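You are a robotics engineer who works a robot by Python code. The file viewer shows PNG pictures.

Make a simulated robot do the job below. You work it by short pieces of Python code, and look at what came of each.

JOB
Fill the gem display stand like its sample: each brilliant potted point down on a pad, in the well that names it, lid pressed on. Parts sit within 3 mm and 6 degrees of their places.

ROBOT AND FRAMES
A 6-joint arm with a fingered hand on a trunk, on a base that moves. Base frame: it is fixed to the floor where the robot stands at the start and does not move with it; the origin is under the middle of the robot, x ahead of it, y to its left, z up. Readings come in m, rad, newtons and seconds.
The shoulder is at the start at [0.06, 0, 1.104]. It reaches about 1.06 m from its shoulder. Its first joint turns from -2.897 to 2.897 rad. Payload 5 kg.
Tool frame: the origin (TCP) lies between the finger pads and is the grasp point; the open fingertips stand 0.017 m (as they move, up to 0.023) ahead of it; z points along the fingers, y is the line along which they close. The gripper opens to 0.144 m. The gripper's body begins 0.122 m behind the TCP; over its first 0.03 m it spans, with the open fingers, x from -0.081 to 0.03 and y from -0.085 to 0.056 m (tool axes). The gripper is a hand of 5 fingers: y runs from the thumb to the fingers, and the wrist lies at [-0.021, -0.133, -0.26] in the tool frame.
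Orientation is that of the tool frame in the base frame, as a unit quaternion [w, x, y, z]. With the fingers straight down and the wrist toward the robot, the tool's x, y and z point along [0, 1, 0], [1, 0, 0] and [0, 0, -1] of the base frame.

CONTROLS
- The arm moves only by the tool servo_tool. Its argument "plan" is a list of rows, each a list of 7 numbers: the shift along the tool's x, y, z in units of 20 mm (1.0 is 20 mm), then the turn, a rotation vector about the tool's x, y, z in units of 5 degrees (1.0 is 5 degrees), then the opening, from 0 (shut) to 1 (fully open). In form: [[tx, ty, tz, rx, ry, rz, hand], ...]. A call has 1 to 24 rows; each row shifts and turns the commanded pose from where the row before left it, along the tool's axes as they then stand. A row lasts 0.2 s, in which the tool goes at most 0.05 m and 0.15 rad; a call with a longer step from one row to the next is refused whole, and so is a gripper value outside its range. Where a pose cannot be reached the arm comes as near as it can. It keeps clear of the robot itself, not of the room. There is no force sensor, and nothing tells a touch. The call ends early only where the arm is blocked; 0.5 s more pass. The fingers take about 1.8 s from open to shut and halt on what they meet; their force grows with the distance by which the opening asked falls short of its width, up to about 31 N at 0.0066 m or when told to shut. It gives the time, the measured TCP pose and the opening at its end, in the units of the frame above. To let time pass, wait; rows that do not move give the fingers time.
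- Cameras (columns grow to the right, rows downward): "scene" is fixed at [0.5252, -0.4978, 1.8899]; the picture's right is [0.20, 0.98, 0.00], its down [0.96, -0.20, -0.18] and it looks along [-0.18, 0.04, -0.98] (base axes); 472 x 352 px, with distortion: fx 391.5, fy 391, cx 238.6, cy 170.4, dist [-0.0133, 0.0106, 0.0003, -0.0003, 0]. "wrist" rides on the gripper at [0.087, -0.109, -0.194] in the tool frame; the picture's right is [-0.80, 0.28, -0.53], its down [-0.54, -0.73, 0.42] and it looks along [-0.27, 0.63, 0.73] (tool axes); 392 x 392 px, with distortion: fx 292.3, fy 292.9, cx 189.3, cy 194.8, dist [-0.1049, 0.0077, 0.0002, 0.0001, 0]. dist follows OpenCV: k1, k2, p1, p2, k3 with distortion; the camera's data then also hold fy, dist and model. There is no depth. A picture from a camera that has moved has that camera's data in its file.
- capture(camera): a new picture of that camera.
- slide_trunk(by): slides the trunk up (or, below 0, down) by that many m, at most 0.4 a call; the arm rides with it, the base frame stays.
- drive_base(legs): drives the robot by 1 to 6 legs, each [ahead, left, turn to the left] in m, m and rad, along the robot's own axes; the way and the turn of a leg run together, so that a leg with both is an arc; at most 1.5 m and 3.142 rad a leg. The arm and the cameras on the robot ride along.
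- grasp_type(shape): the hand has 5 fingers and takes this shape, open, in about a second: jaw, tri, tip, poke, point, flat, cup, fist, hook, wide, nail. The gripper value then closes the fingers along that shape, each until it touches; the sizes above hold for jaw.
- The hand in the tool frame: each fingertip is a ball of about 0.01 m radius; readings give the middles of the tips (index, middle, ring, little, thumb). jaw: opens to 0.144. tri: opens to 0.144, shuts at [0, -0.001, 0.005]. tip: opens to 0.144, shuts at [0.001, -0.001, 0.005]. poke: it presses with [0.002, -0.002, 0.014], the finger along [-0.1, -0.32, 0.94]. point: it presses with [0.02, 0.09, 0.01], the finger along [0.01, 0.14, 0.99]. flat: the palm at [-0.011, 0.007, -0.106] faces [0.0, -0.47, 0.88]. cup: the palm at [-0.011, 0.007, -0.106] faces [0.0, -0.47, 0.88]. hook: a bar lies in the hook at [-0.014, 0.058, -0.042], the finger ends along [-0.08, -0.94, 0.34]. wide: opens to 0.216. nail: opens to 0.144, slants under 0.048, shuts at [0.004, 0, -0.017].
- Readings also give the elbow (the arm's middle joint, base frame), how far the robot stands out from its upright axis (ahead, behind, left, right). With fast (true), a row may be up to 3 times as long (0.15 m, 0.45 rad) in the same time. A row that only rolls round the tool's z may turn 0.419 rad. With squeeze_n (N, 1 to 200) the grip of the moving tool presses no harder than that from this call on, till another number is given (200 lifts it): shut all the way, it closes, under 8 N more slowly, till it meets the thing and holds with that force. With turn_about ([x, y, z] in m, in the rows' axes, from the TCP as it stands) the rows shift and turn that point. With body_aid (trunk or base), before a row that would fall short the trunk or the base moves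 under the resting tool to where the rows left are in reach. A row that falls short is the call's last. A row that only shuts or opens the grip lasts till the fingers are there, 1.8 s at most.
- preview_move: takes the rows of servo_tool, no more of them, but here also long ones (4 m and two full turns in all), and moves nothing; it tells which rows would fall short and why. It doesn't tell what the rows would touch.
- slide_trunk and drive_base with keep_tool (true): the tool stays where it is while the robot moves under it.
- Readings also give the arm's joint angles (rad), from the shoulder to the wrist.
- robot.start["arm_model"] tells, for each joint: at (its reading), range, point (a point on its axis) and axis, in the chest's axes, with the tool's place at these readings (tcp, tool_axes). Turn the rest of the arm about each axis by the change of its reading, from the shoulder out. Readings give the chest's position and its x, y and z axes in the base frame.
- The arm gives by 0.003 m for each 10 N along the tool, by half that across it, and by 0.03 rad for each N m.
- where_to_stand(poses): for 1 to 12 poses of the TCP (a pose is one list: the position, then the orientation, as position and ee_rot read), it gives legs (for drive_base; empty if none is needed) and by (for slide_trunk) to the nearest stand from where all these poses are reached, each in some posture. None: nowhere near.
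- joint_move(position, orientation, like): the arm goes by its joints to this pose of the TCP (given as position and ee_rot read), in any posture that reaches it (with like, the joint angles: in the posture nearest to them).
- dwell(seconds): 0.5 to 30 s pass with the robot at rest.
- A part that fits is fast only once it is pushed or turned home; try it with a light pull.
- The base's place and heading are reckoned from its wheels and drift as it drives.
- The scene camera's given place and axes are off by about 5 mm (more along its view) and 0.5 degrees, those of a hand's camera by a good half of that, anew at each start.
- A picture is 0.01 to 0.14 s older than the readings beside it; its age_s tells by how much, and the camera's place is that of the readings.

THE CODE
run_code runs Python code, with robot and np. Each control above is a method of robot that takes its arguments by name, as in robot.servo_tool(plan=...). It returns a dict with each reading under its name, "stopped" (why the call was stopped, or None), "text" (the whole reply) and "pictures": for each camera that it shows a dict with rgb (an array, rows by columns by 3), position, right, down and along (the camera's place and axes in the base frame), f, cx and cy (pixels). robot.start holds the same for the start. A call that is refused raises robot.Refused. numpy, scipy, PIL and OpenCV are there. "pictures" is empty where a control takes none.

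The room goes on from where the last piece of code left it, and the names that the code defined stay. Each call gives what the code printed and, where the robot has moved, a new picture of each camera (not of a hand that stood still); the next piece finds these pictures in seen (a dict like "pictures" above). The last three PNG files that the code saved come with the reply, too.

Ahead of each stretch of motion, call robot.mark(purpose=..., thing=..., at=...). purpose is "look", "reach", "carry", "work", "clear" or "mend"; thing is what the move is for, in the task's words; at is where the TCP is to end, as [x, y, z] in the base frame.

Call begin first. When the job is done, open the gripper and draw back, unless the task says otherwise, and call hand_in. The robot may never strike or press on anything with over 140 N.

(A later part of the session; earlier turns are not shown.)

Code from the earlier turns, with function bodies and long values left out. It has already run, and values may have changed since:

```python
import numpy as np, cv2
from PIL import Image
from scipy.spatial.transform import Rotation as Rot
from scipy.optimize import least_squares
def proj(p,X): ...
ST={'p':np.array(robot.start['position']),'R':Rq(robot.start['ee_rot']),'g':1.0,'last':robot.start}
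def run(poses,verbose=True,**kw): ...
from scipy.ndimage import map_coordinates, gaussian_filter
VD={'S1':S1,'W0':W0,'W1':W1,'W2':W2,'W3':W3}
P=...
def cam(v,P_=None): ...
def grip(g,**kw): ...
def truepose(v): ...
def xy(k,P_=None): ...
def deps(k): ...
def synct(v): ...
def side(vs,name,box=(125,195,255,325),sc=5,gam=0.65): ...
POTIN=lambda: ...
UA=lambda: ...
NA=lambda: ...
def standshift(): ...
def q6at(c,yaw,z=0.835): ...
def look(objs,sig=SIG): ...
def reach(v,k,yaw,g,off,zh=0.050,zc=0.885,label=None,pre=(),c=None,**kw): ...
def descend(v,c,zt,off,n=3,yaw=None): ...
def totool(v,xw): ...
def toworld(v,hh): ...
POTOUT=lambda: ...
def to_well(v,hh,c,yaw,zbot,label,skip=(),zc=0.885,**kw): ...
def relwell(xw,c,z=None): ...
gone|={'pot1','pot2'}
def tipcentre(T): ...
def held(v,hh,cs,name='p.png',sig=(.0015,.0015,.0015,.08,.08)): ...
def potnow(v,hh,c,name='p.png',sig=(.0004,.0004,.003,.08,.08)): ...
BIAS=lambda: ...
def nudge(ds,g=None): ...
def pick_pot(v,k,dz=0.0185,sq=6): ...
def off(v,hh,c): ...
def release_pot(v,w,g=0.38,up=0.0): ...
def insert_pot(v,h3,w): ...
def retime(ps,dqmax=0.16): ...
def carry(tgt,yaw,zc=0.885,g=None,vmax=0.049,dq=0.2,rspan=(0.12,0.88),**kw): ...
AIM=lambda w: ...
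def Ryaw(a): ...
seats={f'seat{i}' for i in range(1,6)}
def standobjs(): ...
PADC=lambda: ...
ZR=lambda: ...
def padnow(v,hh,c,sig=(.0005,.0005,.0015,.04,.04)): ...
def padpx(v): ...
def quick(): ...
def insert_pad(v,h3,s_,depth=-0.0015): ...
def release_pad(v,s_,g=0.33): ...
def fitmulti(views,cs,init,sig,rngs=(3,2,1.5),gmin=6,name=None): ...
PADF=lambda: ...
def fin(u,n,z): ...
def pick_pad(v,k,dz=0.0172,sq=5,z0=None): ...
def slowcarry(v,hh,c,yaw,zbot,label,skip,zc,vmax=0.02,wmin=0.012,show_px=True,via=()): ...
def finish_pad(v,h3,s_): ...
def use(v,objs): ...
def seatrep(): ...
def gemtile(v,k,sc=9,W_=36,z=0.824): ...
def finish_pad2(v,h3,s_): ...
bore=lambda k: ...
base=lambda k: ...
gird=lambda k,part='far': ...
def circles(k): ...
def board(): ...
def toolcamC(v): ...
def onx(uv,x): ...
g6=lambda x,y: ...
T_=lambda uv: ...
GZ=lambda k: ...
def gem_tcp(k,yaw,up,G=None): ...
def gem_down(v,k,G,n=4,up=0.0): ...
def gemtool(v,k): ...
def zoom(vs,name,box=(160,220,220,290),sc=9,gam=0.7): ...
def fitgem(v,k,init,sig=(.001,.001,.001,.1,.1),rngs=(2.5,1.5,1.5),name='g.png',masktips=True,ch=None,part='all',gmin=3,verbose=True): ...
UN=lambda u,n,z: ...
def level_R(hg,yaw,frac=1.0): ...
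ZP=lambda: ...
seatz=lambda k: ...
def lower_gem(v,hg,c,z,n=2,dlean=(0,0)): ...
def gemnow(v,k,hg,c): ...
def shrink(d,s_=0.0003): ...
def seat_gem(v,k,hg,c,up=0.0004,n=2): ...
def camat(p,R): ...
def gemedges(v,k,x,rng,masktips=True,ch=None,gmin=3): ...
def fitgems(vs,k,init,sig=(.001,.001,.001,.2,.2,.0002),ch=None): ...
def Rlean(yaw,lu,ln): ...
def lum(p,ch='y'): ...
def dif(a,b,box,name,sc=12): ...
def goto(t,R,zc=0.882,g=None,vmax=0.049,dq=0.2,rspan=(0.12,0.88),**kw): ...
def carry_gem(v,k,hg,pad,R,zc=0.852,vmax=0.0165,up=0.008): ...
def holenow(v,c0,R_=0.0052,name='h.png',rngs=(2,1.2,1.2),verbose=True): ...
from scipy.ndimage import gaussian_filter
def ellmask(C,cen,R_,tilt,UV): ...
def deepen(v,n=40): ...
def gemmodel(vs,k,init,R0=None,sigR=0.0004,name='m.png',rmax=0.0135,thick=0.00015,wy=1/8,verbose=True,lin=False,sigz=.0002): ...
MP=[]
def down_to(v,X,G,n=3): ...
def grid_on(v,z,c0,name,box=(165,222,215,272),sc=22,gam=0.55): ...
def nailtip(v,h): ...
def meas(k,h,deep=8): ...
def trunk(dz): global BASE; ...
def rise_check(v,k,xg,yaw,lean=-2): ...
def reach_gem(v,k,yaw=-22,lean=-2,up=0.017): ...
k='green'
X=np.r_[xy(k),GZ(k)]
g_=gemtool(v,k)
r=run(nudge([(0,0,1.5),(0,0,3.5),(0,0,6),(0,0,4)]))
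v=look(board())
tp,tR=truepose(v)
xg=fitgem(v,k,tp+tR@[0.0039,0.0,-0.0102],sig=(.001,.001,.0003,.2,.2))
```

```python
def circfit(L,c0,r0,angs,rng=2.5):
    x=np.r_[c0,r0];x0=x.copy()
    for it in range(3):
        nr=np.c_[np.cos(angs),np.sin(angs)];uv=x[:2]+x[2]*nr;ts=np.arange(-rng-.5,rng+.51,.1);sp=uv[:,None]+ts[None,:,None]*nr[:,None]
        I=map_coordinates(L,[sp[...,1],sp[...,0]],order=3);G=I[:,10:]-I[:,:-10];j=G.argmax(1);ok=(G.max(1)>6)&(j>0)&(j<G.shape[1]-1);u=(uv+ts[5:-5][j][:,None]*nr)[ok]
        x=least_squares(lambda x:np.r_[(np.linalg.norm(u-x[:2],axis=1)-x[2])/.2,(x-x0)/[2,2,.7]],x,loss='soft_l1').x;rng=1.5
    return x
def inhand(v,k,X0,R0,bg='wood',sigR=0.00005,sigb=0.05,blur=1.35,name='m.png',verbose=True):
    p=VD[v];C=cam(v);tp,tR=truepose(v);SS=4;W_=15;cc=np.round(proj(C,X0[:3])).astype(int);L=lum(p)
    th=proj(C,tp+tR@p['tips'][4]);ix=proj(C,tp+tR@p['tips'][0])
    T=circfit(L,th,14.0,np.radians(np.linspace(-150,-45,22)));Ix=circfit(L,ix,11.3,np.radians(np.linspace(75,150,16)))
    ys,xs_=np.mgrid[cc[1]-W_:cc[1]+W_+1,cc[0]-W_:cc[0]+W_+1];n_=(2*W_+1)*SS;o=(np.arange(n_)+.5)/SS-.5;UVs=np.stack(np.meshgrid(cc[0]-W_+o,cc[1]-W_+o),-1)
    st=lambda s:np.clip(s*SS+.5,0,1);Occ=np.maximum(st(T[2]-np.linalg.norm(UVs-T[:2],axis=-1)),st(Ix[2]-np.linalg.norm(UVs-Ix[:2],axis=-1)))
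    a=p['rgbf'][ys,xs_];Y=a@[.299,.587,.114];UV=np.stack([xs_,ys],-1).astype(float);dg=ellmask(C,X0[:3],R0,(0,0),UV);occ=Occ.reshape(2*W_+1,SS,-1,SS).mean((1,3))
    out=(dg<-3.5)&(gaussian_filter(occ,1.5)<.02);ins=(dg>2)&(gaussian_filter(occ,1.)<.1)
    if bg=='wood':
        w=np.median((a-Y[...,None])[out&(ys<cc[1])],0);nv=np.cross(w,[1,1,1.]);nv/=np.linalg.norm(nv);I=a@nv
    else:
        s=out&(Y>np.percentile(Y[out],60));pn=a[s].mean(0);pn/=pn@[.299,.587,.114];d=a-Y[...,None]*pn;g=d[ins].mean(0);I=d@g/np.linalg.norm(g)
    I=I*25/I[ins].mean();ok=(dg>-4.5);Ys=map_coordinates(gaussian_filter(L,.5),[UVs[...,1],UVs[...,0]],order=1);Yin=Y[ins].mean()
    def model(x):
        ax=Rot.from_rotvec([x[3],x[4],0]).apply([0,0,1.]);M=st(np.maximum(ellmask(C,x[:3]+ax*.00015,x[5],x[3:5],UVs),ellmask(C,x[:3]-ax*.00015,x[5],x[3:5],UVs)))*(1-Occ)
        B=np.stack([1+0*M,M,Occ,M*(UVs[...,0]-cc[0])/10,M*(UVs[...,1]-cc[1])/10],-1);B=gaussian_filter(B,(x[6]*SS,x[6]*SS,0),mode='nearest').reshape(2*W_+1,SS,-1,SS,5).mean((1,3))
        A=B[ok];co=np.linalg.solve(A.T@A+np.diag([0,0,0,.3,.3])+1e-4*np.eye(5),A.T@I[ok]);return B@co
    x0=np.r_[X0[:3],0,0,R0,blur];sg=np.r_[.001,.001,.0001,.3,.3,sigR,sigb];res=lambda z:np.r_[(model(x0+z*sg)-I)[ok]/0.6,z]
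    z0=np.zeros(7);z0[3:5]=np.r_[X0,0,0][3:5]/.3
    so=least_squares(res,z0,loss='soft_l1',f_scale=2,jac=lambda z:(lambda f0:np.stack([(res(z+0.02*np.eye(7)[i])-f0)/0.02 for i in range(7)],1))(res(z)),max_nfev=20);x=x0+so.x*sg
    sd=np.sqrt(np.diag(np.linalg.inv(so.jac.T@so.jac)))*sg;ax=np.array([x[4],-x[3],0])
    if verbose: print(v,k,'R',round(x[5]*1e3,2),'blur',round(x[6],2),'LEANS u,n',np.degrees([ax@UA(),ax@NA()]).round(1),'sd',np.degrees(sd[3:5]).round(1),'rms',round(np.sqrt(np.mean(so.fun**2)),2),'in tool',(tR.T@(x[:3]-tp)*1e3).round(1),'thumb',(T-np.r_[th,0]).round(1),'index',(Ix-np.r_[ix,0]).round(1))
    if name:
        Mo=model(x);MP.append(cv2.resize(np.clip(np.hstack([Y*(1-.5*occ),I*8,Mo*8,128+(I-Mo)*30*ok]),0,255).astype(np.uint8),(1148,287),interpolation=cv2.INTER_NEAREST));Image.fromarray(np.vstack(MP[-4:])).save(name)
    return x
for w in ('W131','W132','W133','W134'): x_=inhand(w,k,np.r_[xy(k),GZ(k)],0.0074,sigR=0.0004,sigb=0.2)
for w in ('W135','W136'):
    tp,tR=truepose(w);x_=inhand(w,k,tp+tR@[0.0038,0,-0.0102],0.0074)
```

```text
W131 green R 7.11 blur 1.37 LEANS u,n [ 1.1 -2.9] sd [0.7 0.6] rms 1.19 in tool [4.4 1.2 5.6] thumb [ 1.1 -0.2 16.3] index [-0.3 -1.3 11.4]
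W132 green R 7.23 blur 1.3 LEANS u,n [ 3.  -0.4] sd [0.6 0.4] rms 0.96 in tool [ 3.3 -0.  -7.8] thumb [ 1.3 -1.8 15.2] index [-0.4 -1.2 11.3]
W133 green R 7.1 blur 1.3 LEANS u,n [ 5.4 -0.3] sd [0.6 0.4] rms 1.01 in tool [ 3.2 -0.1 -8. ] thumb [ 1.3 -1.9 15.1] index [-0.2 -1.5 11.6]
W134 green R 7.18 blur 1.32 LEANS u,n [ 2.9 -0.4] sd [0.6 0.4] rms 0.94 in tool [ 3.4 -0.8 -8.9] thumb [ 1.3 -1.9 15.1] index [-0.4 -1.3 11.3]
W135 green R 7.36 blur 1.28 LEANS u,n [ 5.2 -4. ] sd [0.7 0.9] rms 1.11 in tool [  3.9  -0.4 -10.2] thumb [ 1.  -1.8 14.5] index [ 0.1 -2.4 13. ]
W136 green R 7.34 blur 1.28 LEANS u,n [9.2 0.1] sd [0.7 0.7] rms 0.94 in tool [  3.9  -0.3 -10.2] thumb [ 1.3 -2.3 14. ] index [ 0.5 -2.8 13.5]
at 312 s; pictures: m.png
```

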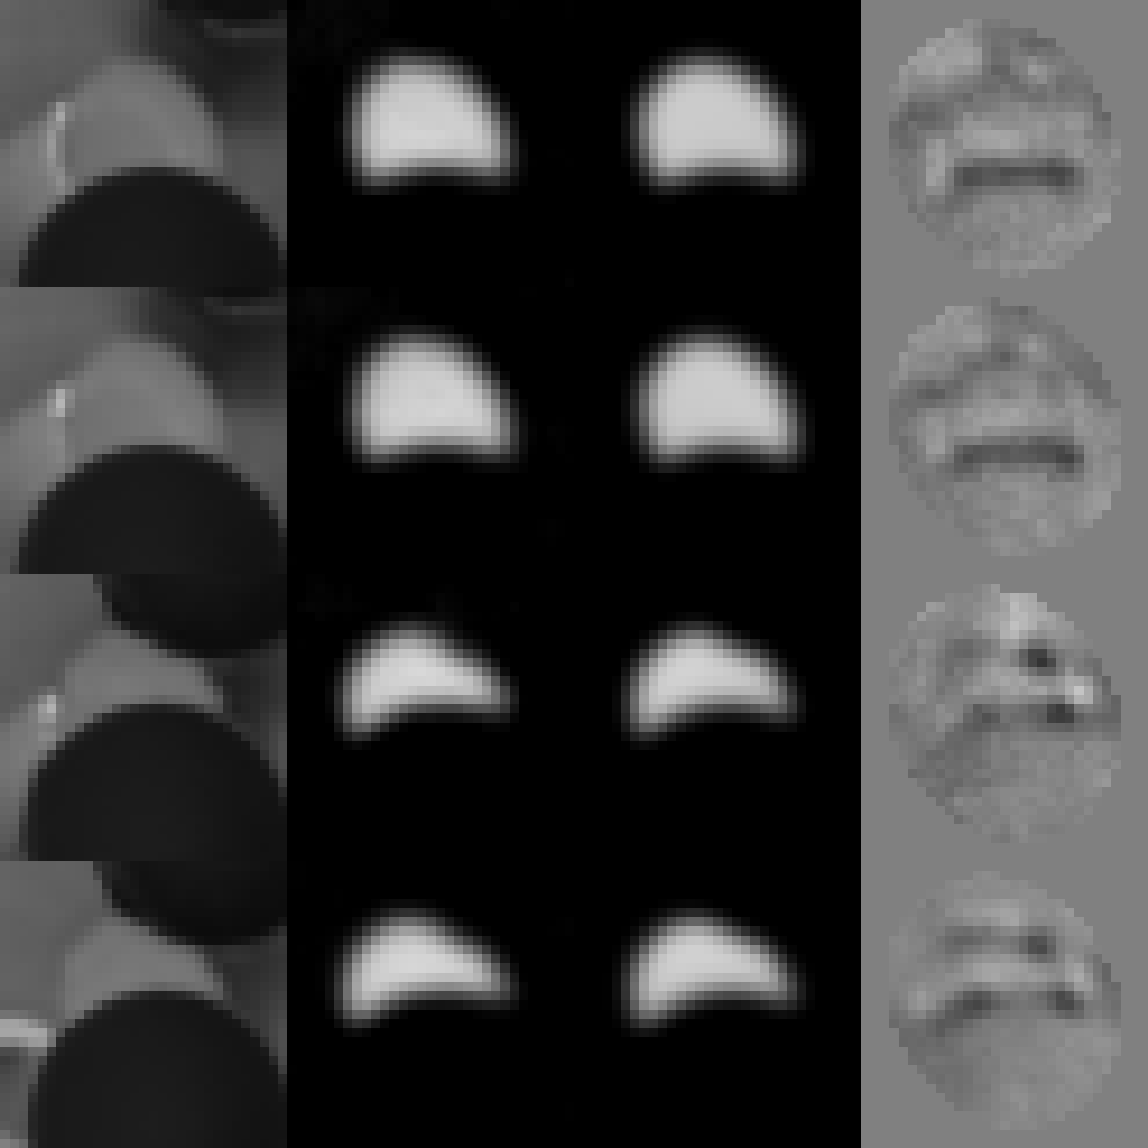

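```python
P['greenR']=0.0072
a=np.radians(9.5);hg=np.r_[0.0039,-0.00035,-0.0103,np.sin(a),0.07,-np.cos(a)];hg[3:]/=np.linalg.norm(hg[3:])
c=xy('inpad3');Rp=Rlean(-22,-9,0)
def tipsz(v):
    p=VD[v];tp,tR=truepose(v);z=[(tp+tR@p['tips'][j])[2]-ZP() for j in (0,4)];print('ball centres above pad',(np.array(z)*1e3).round(1),'TCP z',tp[2].round(4));return z
v=carry_gem(v,k,hg,'inpad3',Rp,up=0.008)
seats.discard('inpad3');deepen(v,10)
def handcheck(v,k,hg,c,R0):
    X=toworld(v,hg);x=inhand(v,k,X[:3],R0,bg='pad');relwell(X,c,seatz(k));relwell(x[:5],c,seatz(k));tipsz(v);return x
x_=handcheck(v,k,hg,c,0.0072);xg=fitgem(v,k,toworld(v,hg)[:3],sig=(.001,.001,.0001,.2,.2))
```

```text
26 rows
24 every row is in reach | min q6 0.68 max dq [0.04 0.03 0.   0.04 0.02 0.03 0.05]
t 315.3 n 13 pos [0.3707, -0.6282, 0.8401] err mm [-0.9 -0.3 -1.2] rot deg [0.27 0.26 0.01] w 0.0075 stop None
t 318.3 n 13 pos [0.2584, -0.7539, 0.8297] err mm [-1.6  0.  -0.3] rot deg [ 0.04  0.38 -0.09] w 0.0075 stop None
W137 rms 0.2 n 259 true [ 0.2588 -0.7539  0.8298] | camread-true [-0.6  0.  -0.5] read-true [-0.4  0.  -0.1] | tilt [ 8.34 -3.2   0.6 ] yaw -22.73 camread rot [0.01 0.03 0.03]
W137 green R 7.29 blur 1.26 LEANS u,n [ 3.1 -8.7] sd [1.3 1.2] rms 1.28 in tool [  4.   -0.5 -10.3] thumb [ 2.2 -0.3 16. ] index [ 0.5 -2.6 13.4]
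   rel place u,n,z mm [-0.4 -1.   7.8] top leans to u,n deg [0.5 0.3]
   rel place u,n,z mm [-0.4 -1.2  7.8] top leans to u,n deg [ 3.1 -8.7]
ball centres above pad [16.1 16.8] TCP z 0.8298
W137 green [ 0.2589 -0.7515  0.8405] leans u,n [ 15.6 -17. ] sd [ 9.7 14.7] n 17 rms 0.19 | in tool [  3.9  -0.1 -10.3]
at 318 s; pictures: scene, wrist, m.png, g.png
```

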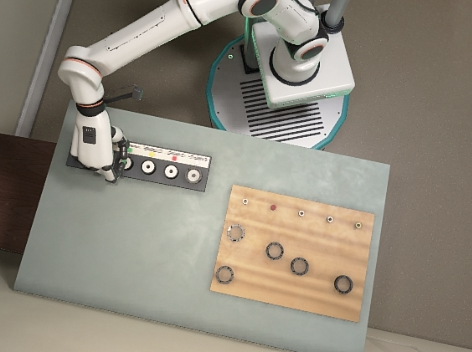

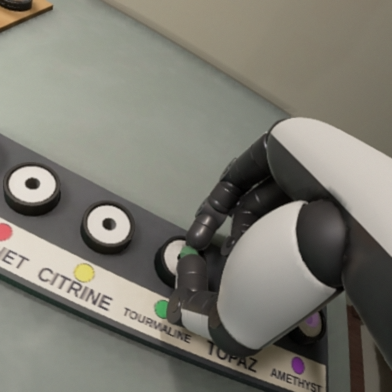

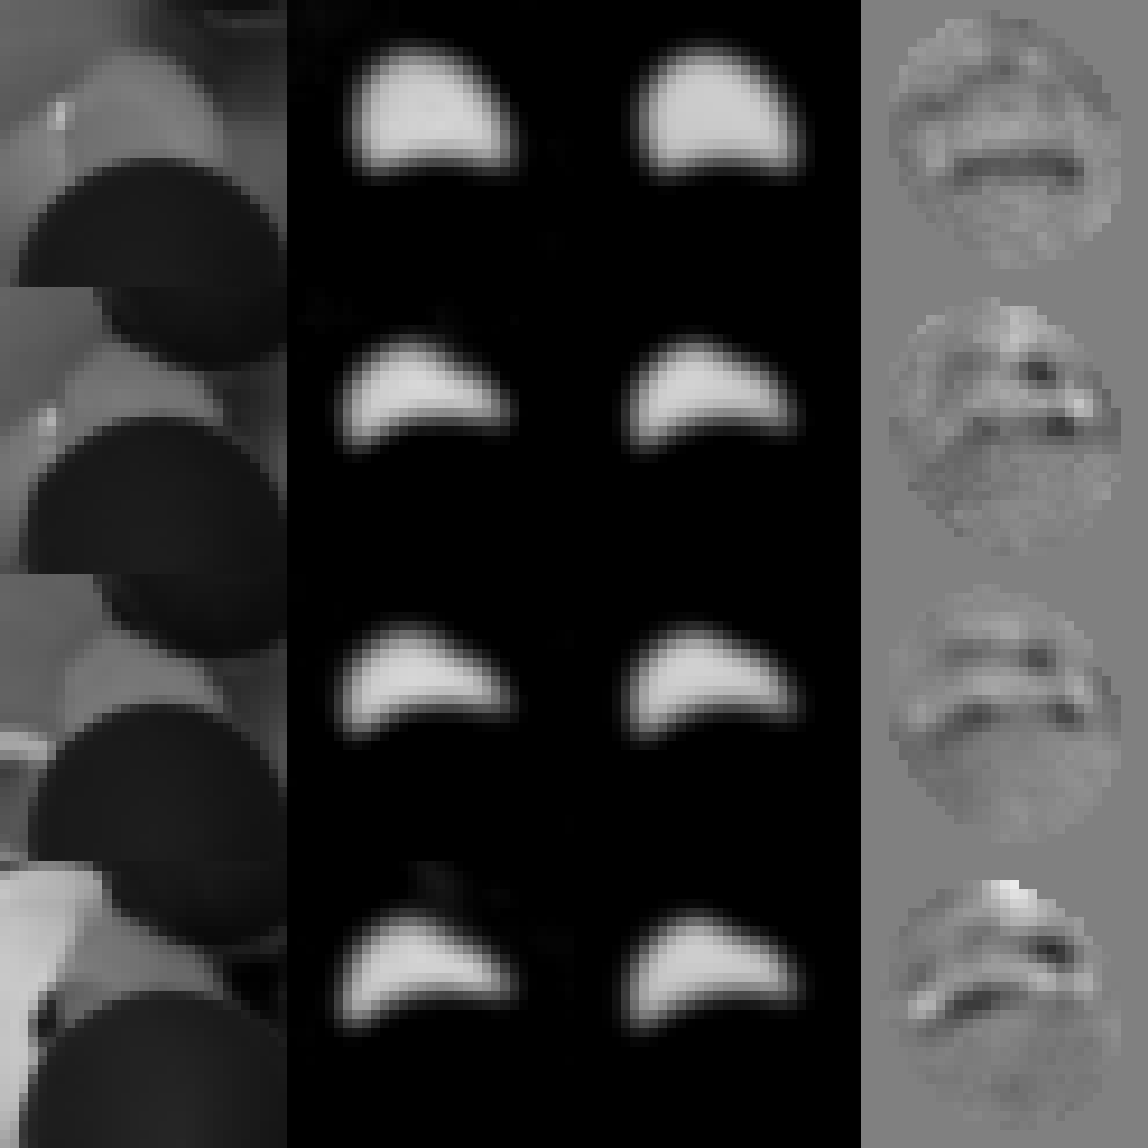

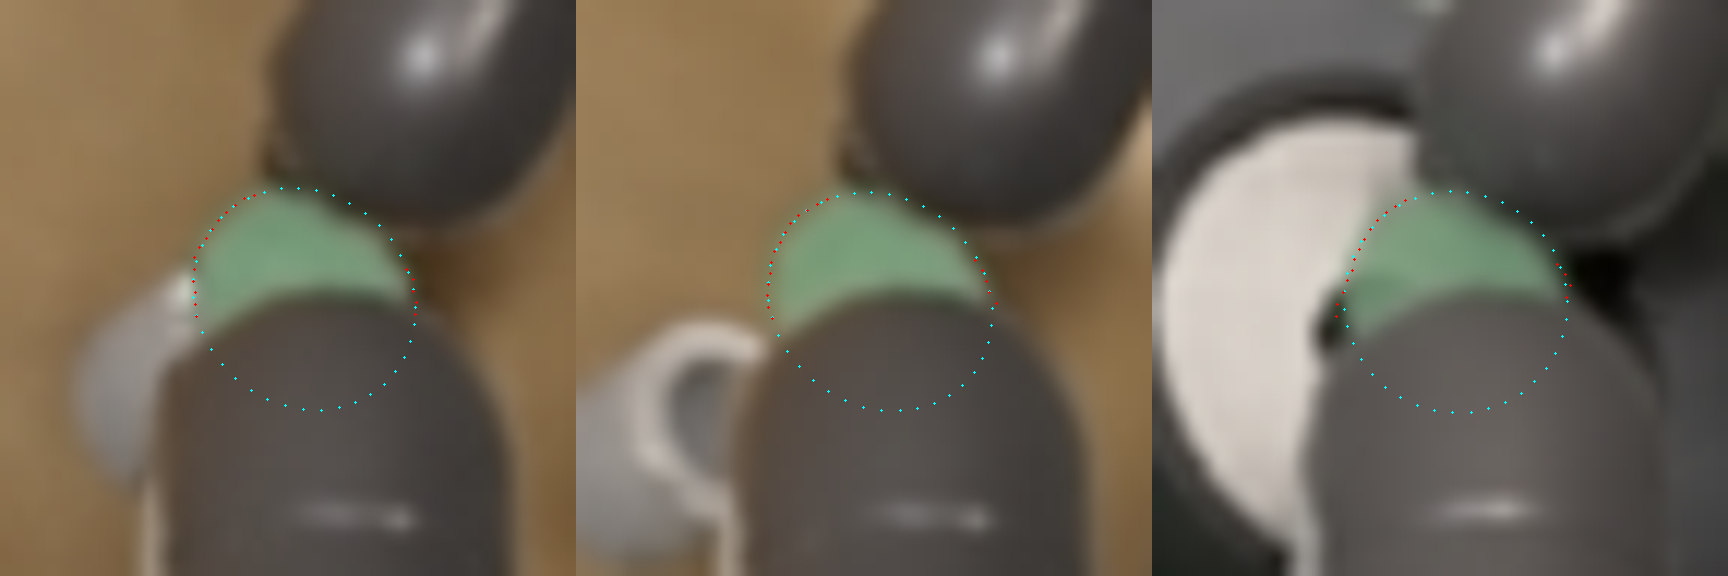

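```python
synct(v);d=shrink(np.array([0.4,1.05])*1e-3)*1e3
r=run(nudge([(d[0]*.7,d[1]*.7,-1.5),(d[0]*.3,d[1]*.3,-1.2)]));v=look(standobjs());deepen(v,10)
x_=handcheck(v,k,hg,c,0.0072);h_=holenow(v,c)
```

```text
t 318.9 n 2 pos [0.2596, -0.7554, 0.8263] err mm [-0.  -1.5 -0.8] rot deg [0.02 0.14 0.02] w 0.0075 stop None
W138 rms 0.2 n 254 true [ 0.26   -0.754   0.8264] | camread-true [ 0.5 -0.1 -0.3] read-true [-0.4 -1.4 -0.1] | tilt [ 8.3  -3.18  0.6 ] yaw -22.75 camread rot [-0.02  0.04  0.04]
W138 green R 7.39 blur 1.26 LEANS u,n [ 3.4 -4.5] sd [1.8 1.2] rms 1.42 in tool [  3.8  -0.4 -10.3] thumb [ 2.6  1.  17.3] index [-0.3 -1.5 12.2]
   rel place u,n,z mm [-0.   0.2  4.3] top leans to u,n deg [0.6 0.3]
   rel place u,n,z mm [-0.2  0.1  4.3] top leans to u,n deg [ 3.4 -4.5]
ball centres above pad [12.7 13.4] TCP z 0.8264
W138 hole shift u,n 0.42 0.17 n 13 sd [0.11 0.13]
at 319 s; pictures: scene, wrist, m.png, h.png
```

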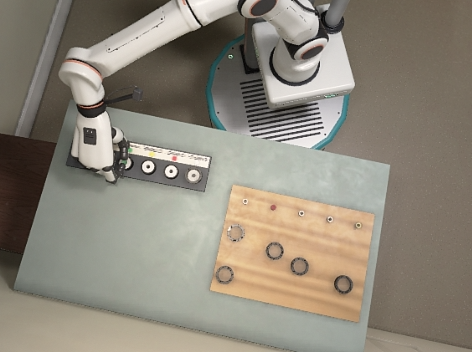

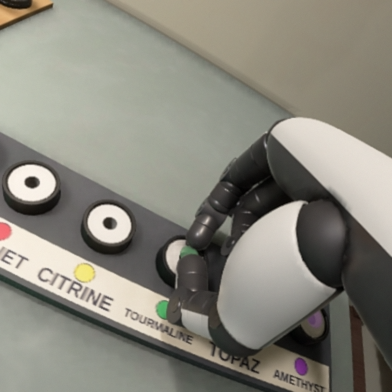

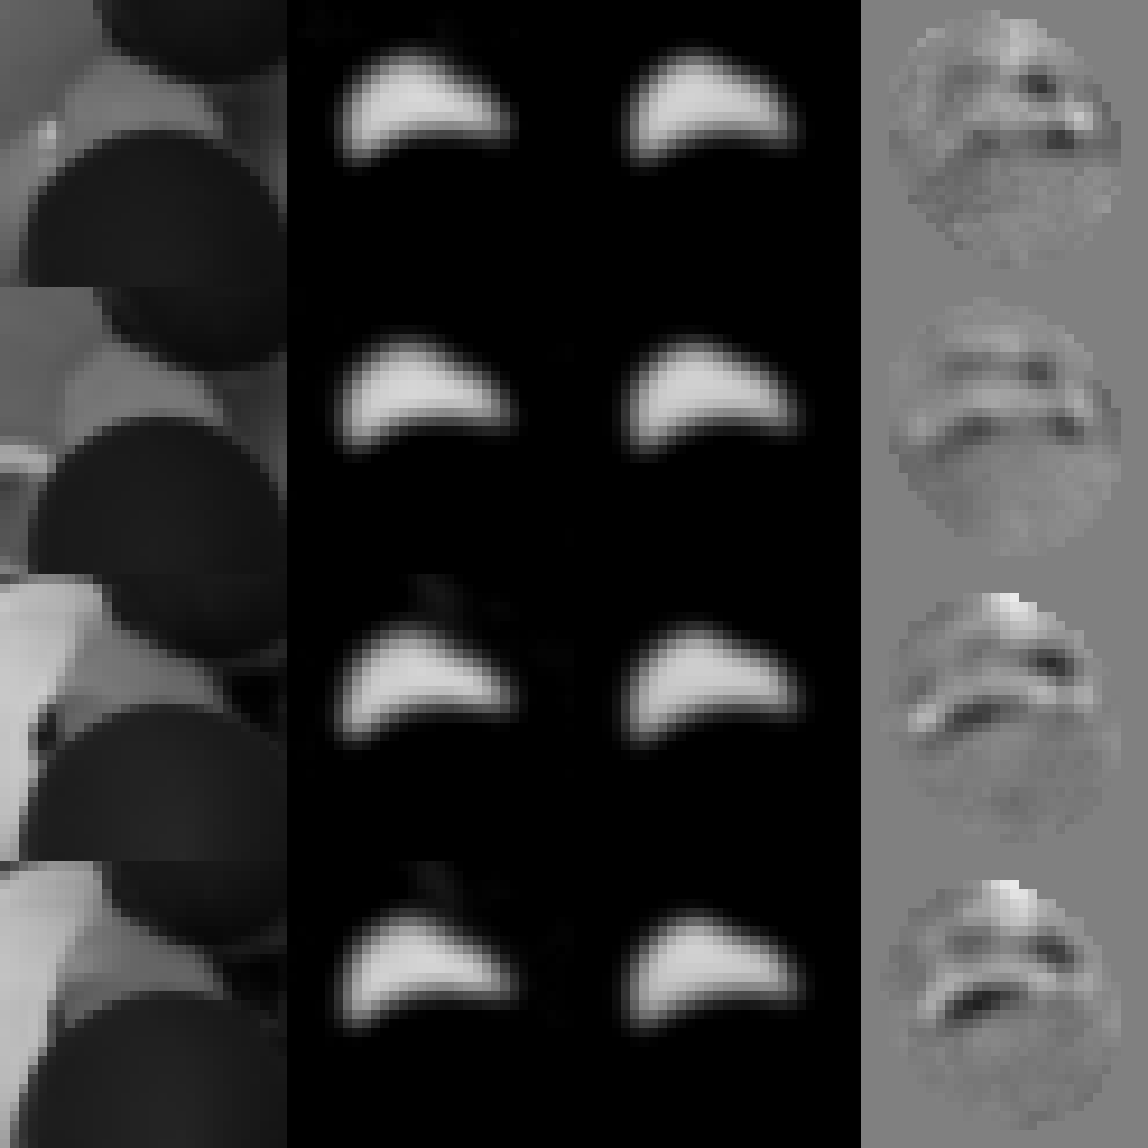

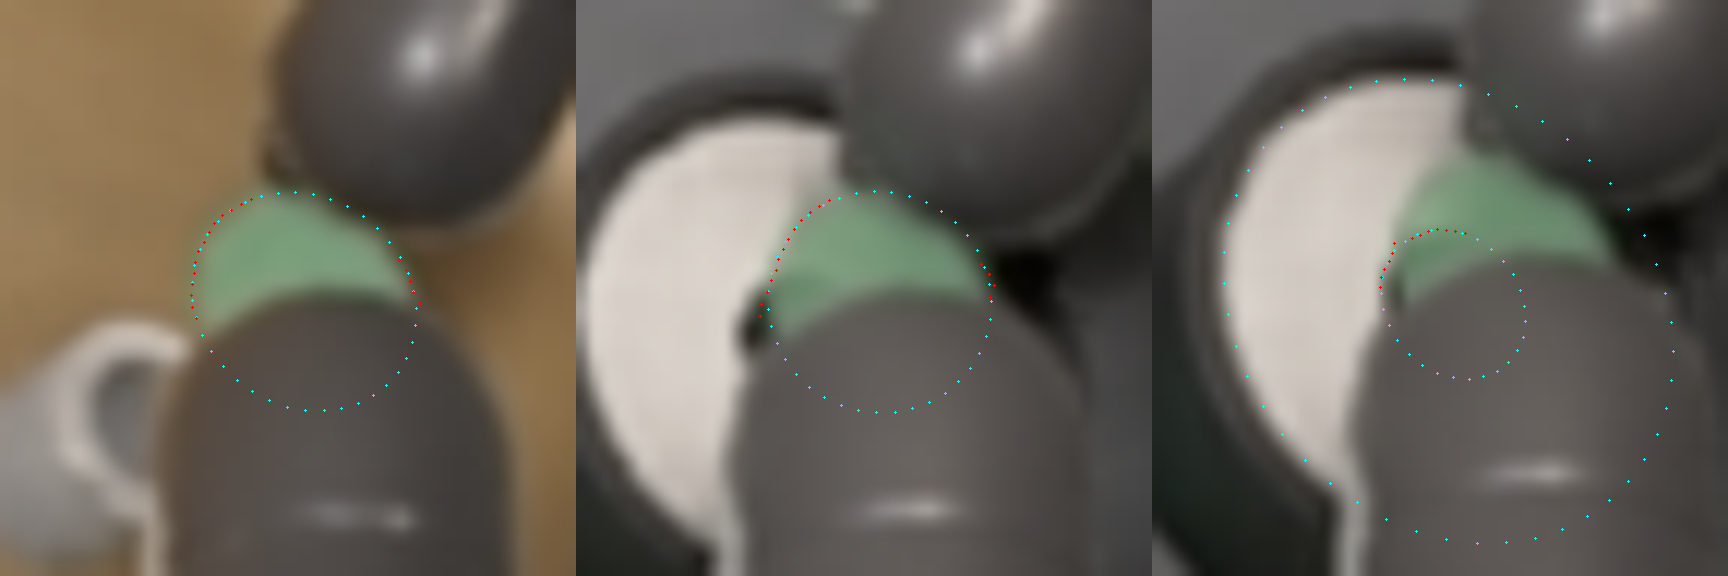

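```python
robot.mark(purpose='clear',thing='tourmaline brilliant',at=list(ST['p']+[0,0,0.008]))
r=run(grip(0.09));v,h_,o,xg=meas(k,c);print(r['fingertips'][0],r['fingertips'][4])
x_=inhand(v,k,xg[:3],0.0072,bg='pad',sigR=0.0002)
side([v],'a.png',box=(160,228,216,284),sc=14)
```

```text
t 320.2 n 1 pos [0.2595, -0.7554, 0.8265] err mm [-0.1 -1.5 -0.6] rot deg [0.02 0.14 0.02] w 0.0134 stop None
W139 rms 0.2 n 254 true [ 0.2599 -0.754   0.8265] | camread-true [ 0.5 -0.1 -0.3] read-true [-0.4 -1.4 -0. ] | tilt [ 8.29 -3.19  0.6 ] yaw -22.75 camread rot [-0.01  0.05  0.02]
nail tip from hole u,n, above pad [-1.1 12.8  1.2]
   offset from hole -0.08 0.54 LEAN [ 5.9 -8.6] hole [ 0.2602 -0.7511]
[0.0044, 0.0175, -0.0159] [0.0032, -0.0181, -0.0181]
W139 green R 7.3 blur 1.29 LEANS u,n [ 1.6 -8.6] sd [1.  0.6] rms 0.86 in tool [ 3.7 -0.2 -5.8] thumb [ 1.8 -0.1 16.1] index [ 0.   1.2 12.3]
at 320 s; pictures: scene, wrist, g.png, m.png, a.png
```

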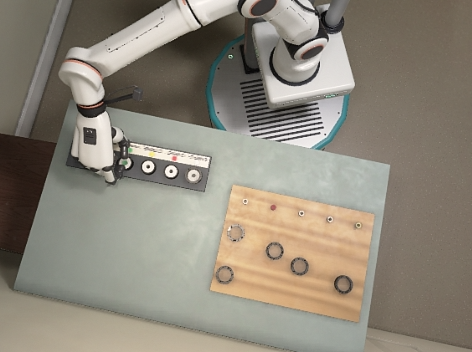

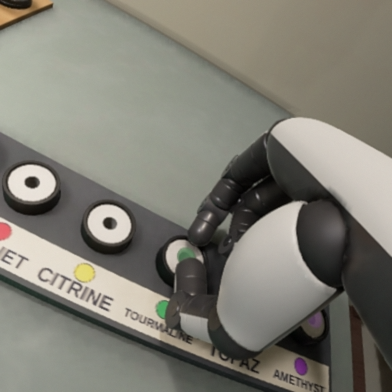

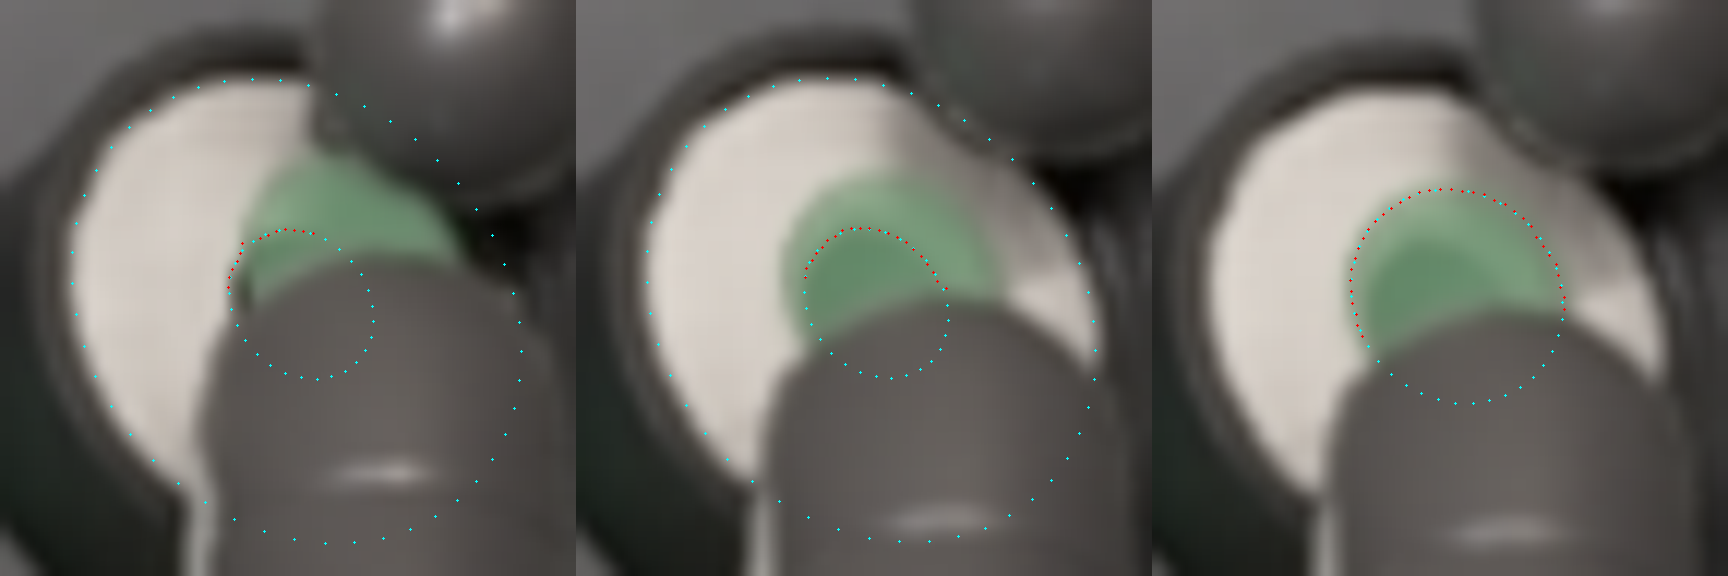

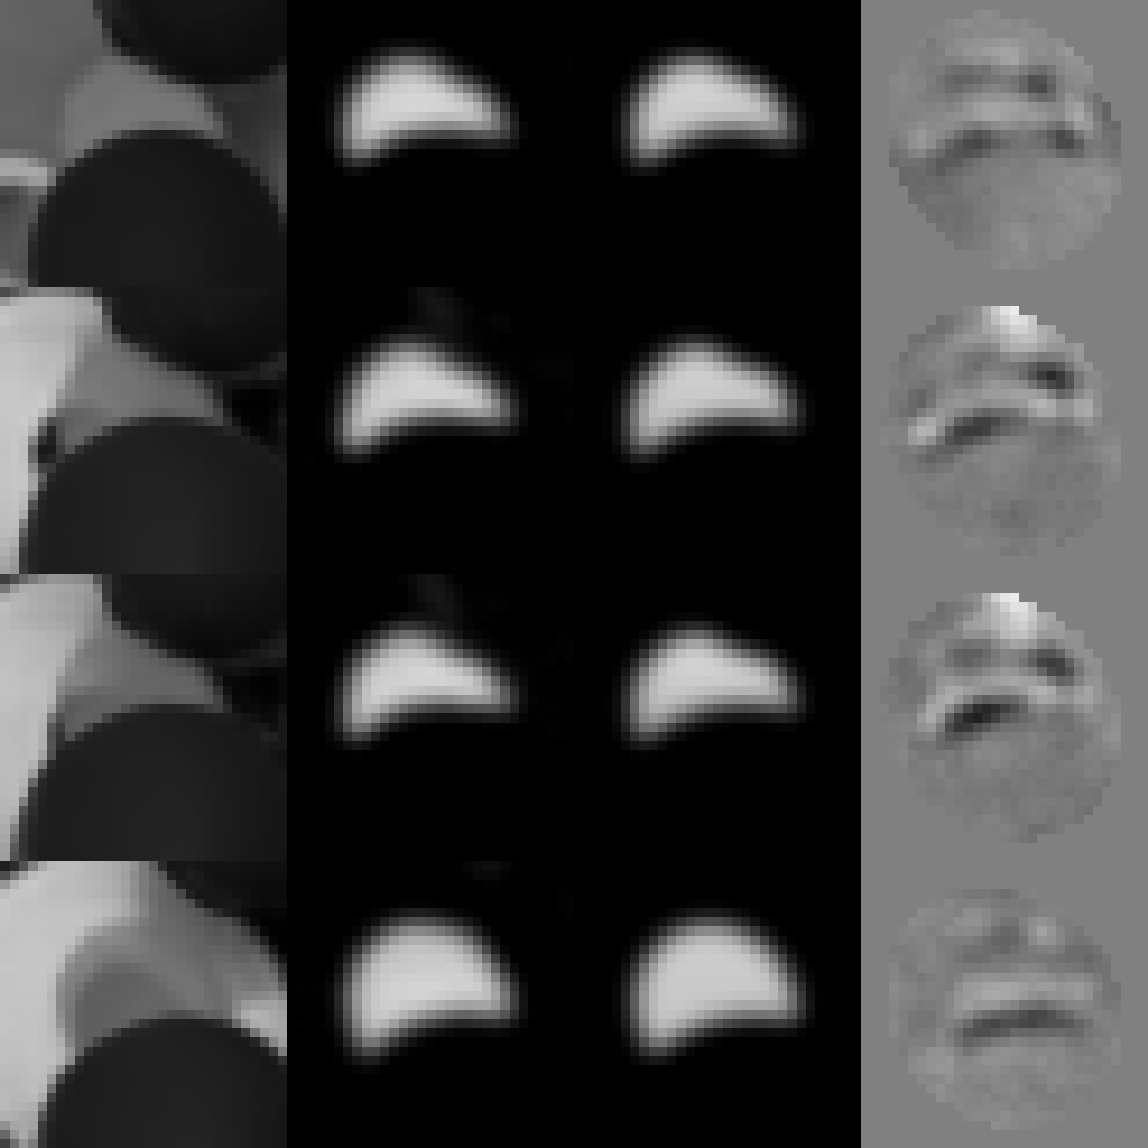

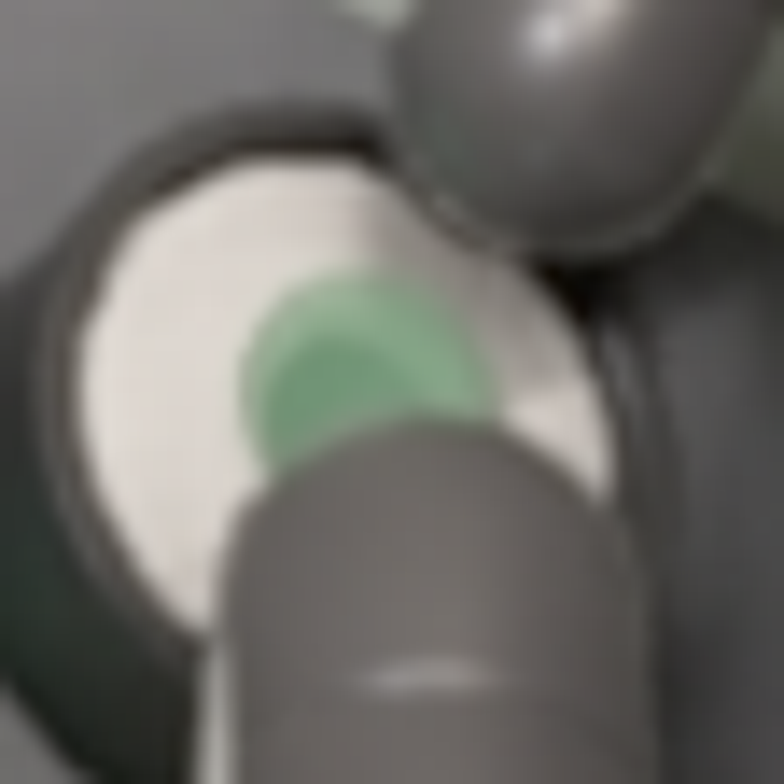

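```python
def to_press(v,o,u,n,z=5.5,g=0.115,dy=1.3):
    synct(v);du,dn,dz=u-o[0],n-o[1]-dy,z-o[2]
    ps=nudge([(0,0,dz*.5),(du*.2,dn*.2,dz*.5+0.6),(du*.5,dn*.5,0),(du*.3,dn*.3,-0.6)]);ps=[(p,R,ST['g'] if i==0 else g) for i,(p,R,_) in enumerate(ps)];return run(ps)
robot.mark(purpose='mend',thing='tourmaline brilliant that leans on its pad',at=list(ST['p']-0.008*NA()))
r=to_press(v,o,-1.0,6.0,5.0);v,h_,o,xg=meas(k,h_);print(r['fingertips'][0],r['fingertips'][4])
x_=inhand(v,k,xg[:3],0.0072,bg='pad',sigR=0.0003)
```

```text
t 321.3 n 4 pos [0.2543, -0.7515, 0.8309] err mm [ 1.8 -0.6  0.6] rot deg [-0.09  0.15  0.13] w 0.0157 stop None
W140 rms 0.21 n 250 true [ 0.2529 -0.7518  0.8308] | camread-true [-1.  -0.6  0.2] read-true [1.4 0.3 0.1] | tilt [ 8.3  -3.24  0.6 ] yaw -22.8 camread rot [-0.02  0.04  0.05]
nail tip from hole u,n, above pad [-2.8  6.3  5.5]
   offset from hole -1.4 1.3 LEAN [  5.8 -11.2] hole [ 0.2598 -0.7497]
[0.0043, 0.0175, -0.0159] [0.0036, -0.0193, -0.0182]
W140 green R 7.38 blur 1.38 LEANS u,n [ 1.8 -7.9] sd [0.4 0.4] rms 1.14 in tool [ 3.4  6.8 -1. ] thumb [ 0.9  0.5 16.4] index [-4.4  4.   6.3]
at 321 s; pictures: scene, wrist, x.png, g.png, m.png
```

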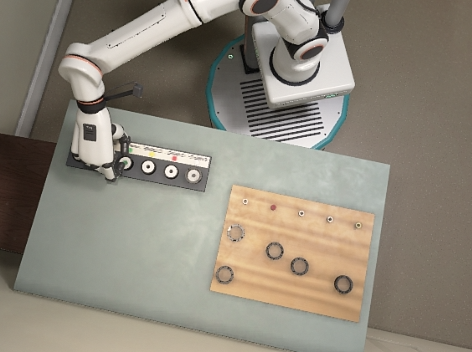

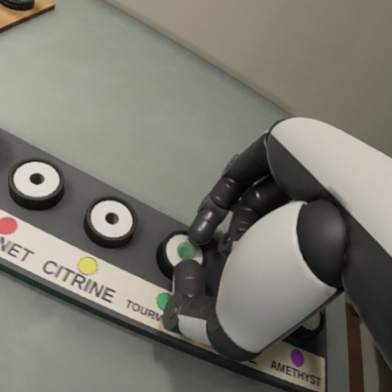

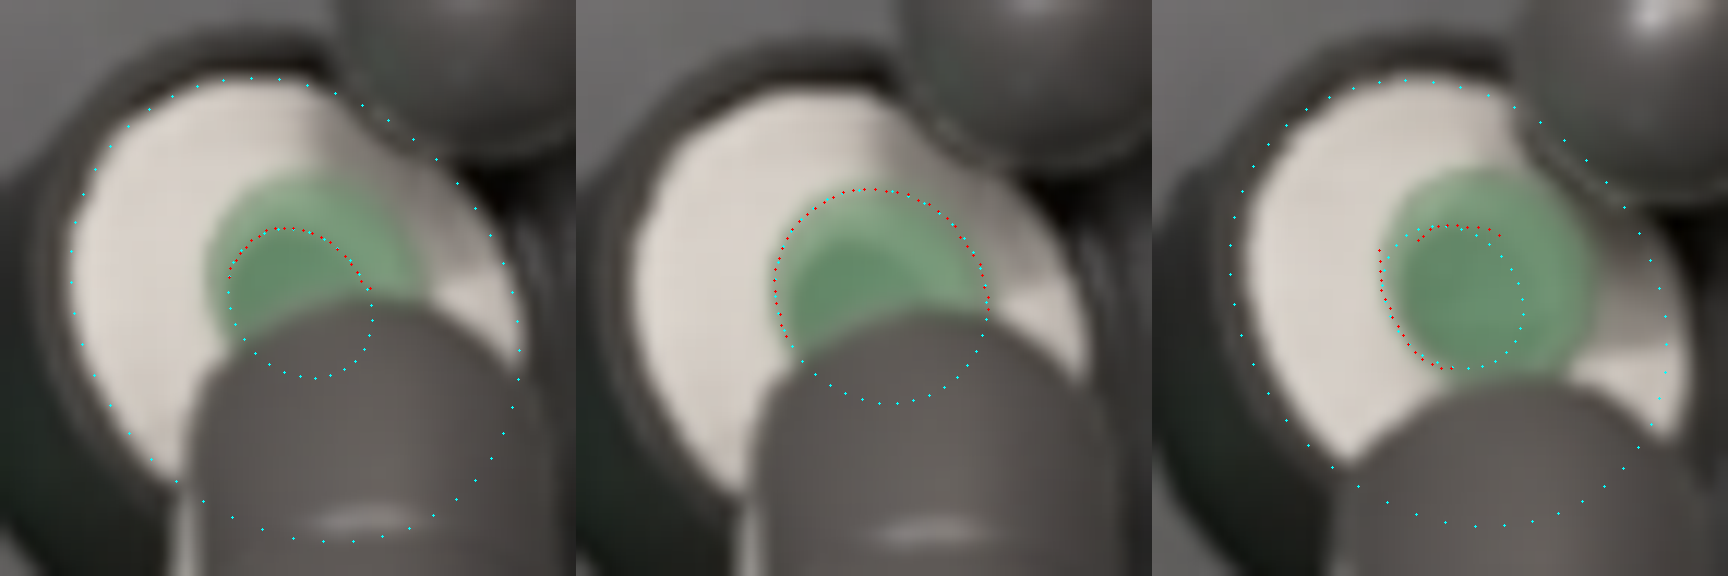

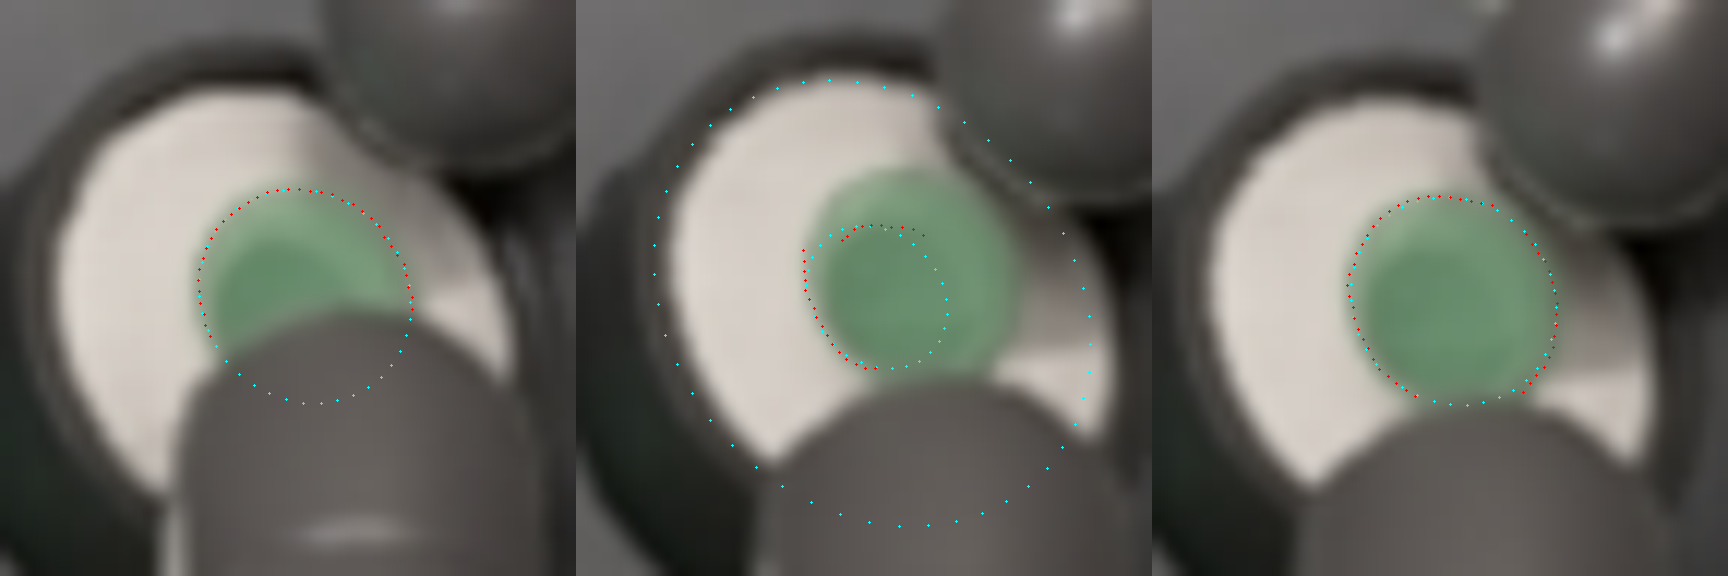

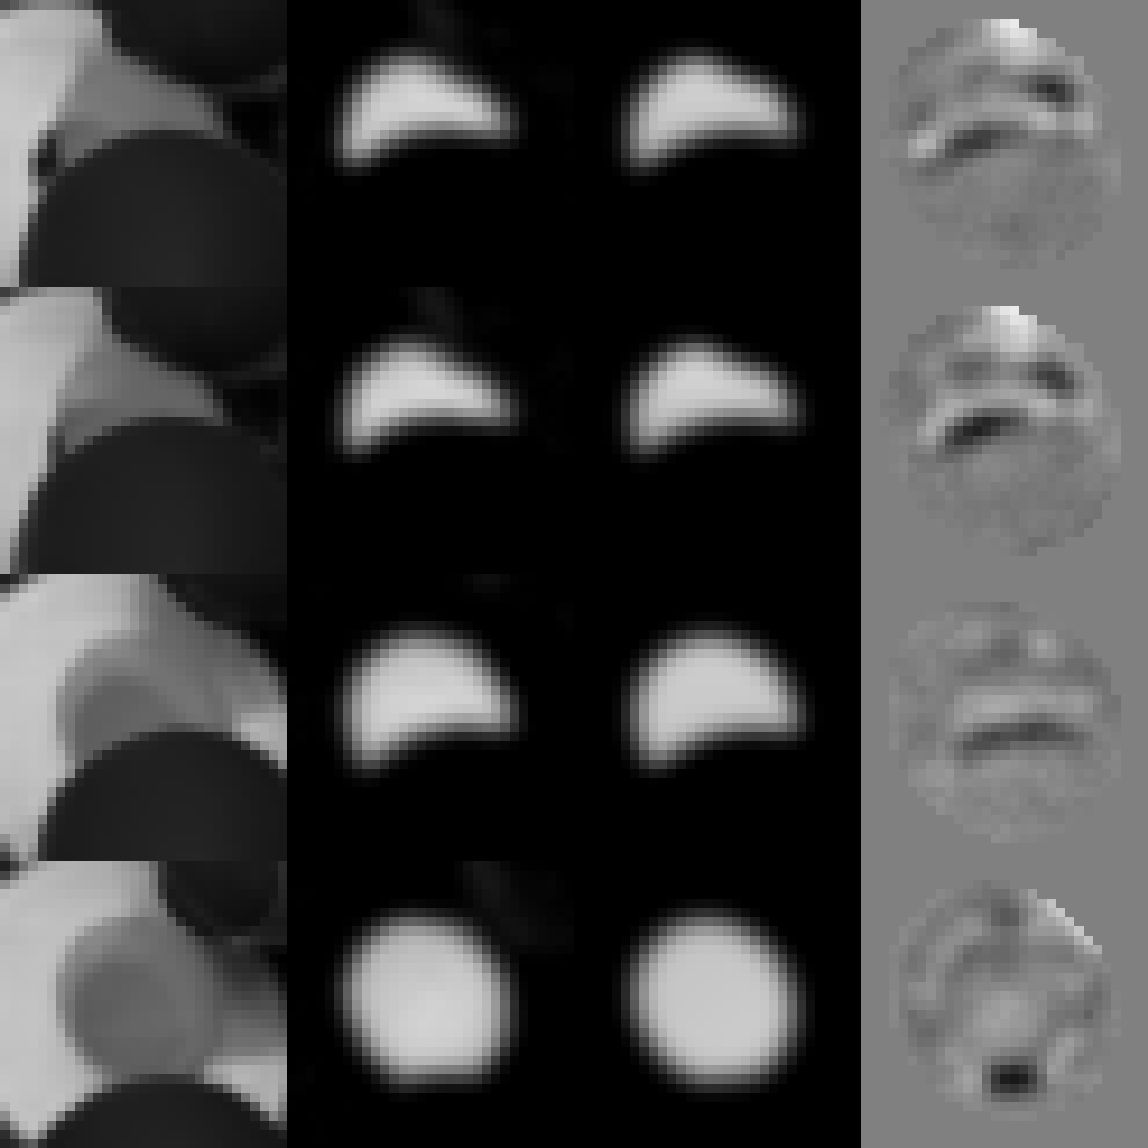

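```python
P['greenR']=0.00735
def meas2(k,X,deep=8,sigR=0.0001):
    v=look(standobjs());deepen(v,deep);X=np.r_[X[:2],seatz(k)]
    x=inhand(v,k,X,P[k+'R'],bg='pad',sigR=sigR,verbose=False);xg=fitgem(v,k,x[:3],sig=(.001,.001,.0001,.2,.2),verbose=False)
    L=lambda x:np.degrees([np.array([x[4],-x[3],0])@UA(),np.array([x[4],-x[3],0])@NA()]).round(1)
    d=np.r_[x[:2]-c,0];print('   centre from pad start',round(d@UA()*1e3,2),round(d@NA()*1e3,2),'R',round(x[5]*1e3,2),'LEAN model',L(x),'edges',L(xg));o=nailtip(v,x[:2]);return v,o,x
o=nailtip(v,x_[:2]);synct(v)
d=shrink(np.array([-1.3-o[0],5.9-o[1]])*1e-3)*1e3;print(d)
r=run(nudge([(d[0],d[1],-0.8),(0,0,-0.7)]));v,o,x_=meas2(k,x_)
```

```text
nail tip from hole u,n, above pad [-1.5  5.1  5.5]
[0.10763509 0.46227857]
t 322.0 n 2 pos [0.2529, -0.7523, 0.8303] err mm [-0.5 -0.5  1. ] rot deg [-0.05  0.1   0.18] w 0.0157 stop None
W141 rms 0.2 n 252 true [ 0.2534 -0.7515  0.8291] | camread-true [-0.5 -0.4  0.4] read-true [-0.5 -0.8  1.2] | tilt [ 8.33 -3.21  0.6 ] yaw -22.76 camread rot [0.   0.   0.03]
   centre from pad start 0.26 0.47 R 7.38 LEAN model [ 1.9 -8.5] edges [ 4.  -9.2]
nail tip from hole u,n, above pad [-1.1  5.5  3.7]
at 322 s; pictures: scene, wrist, m.png, g.png
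```

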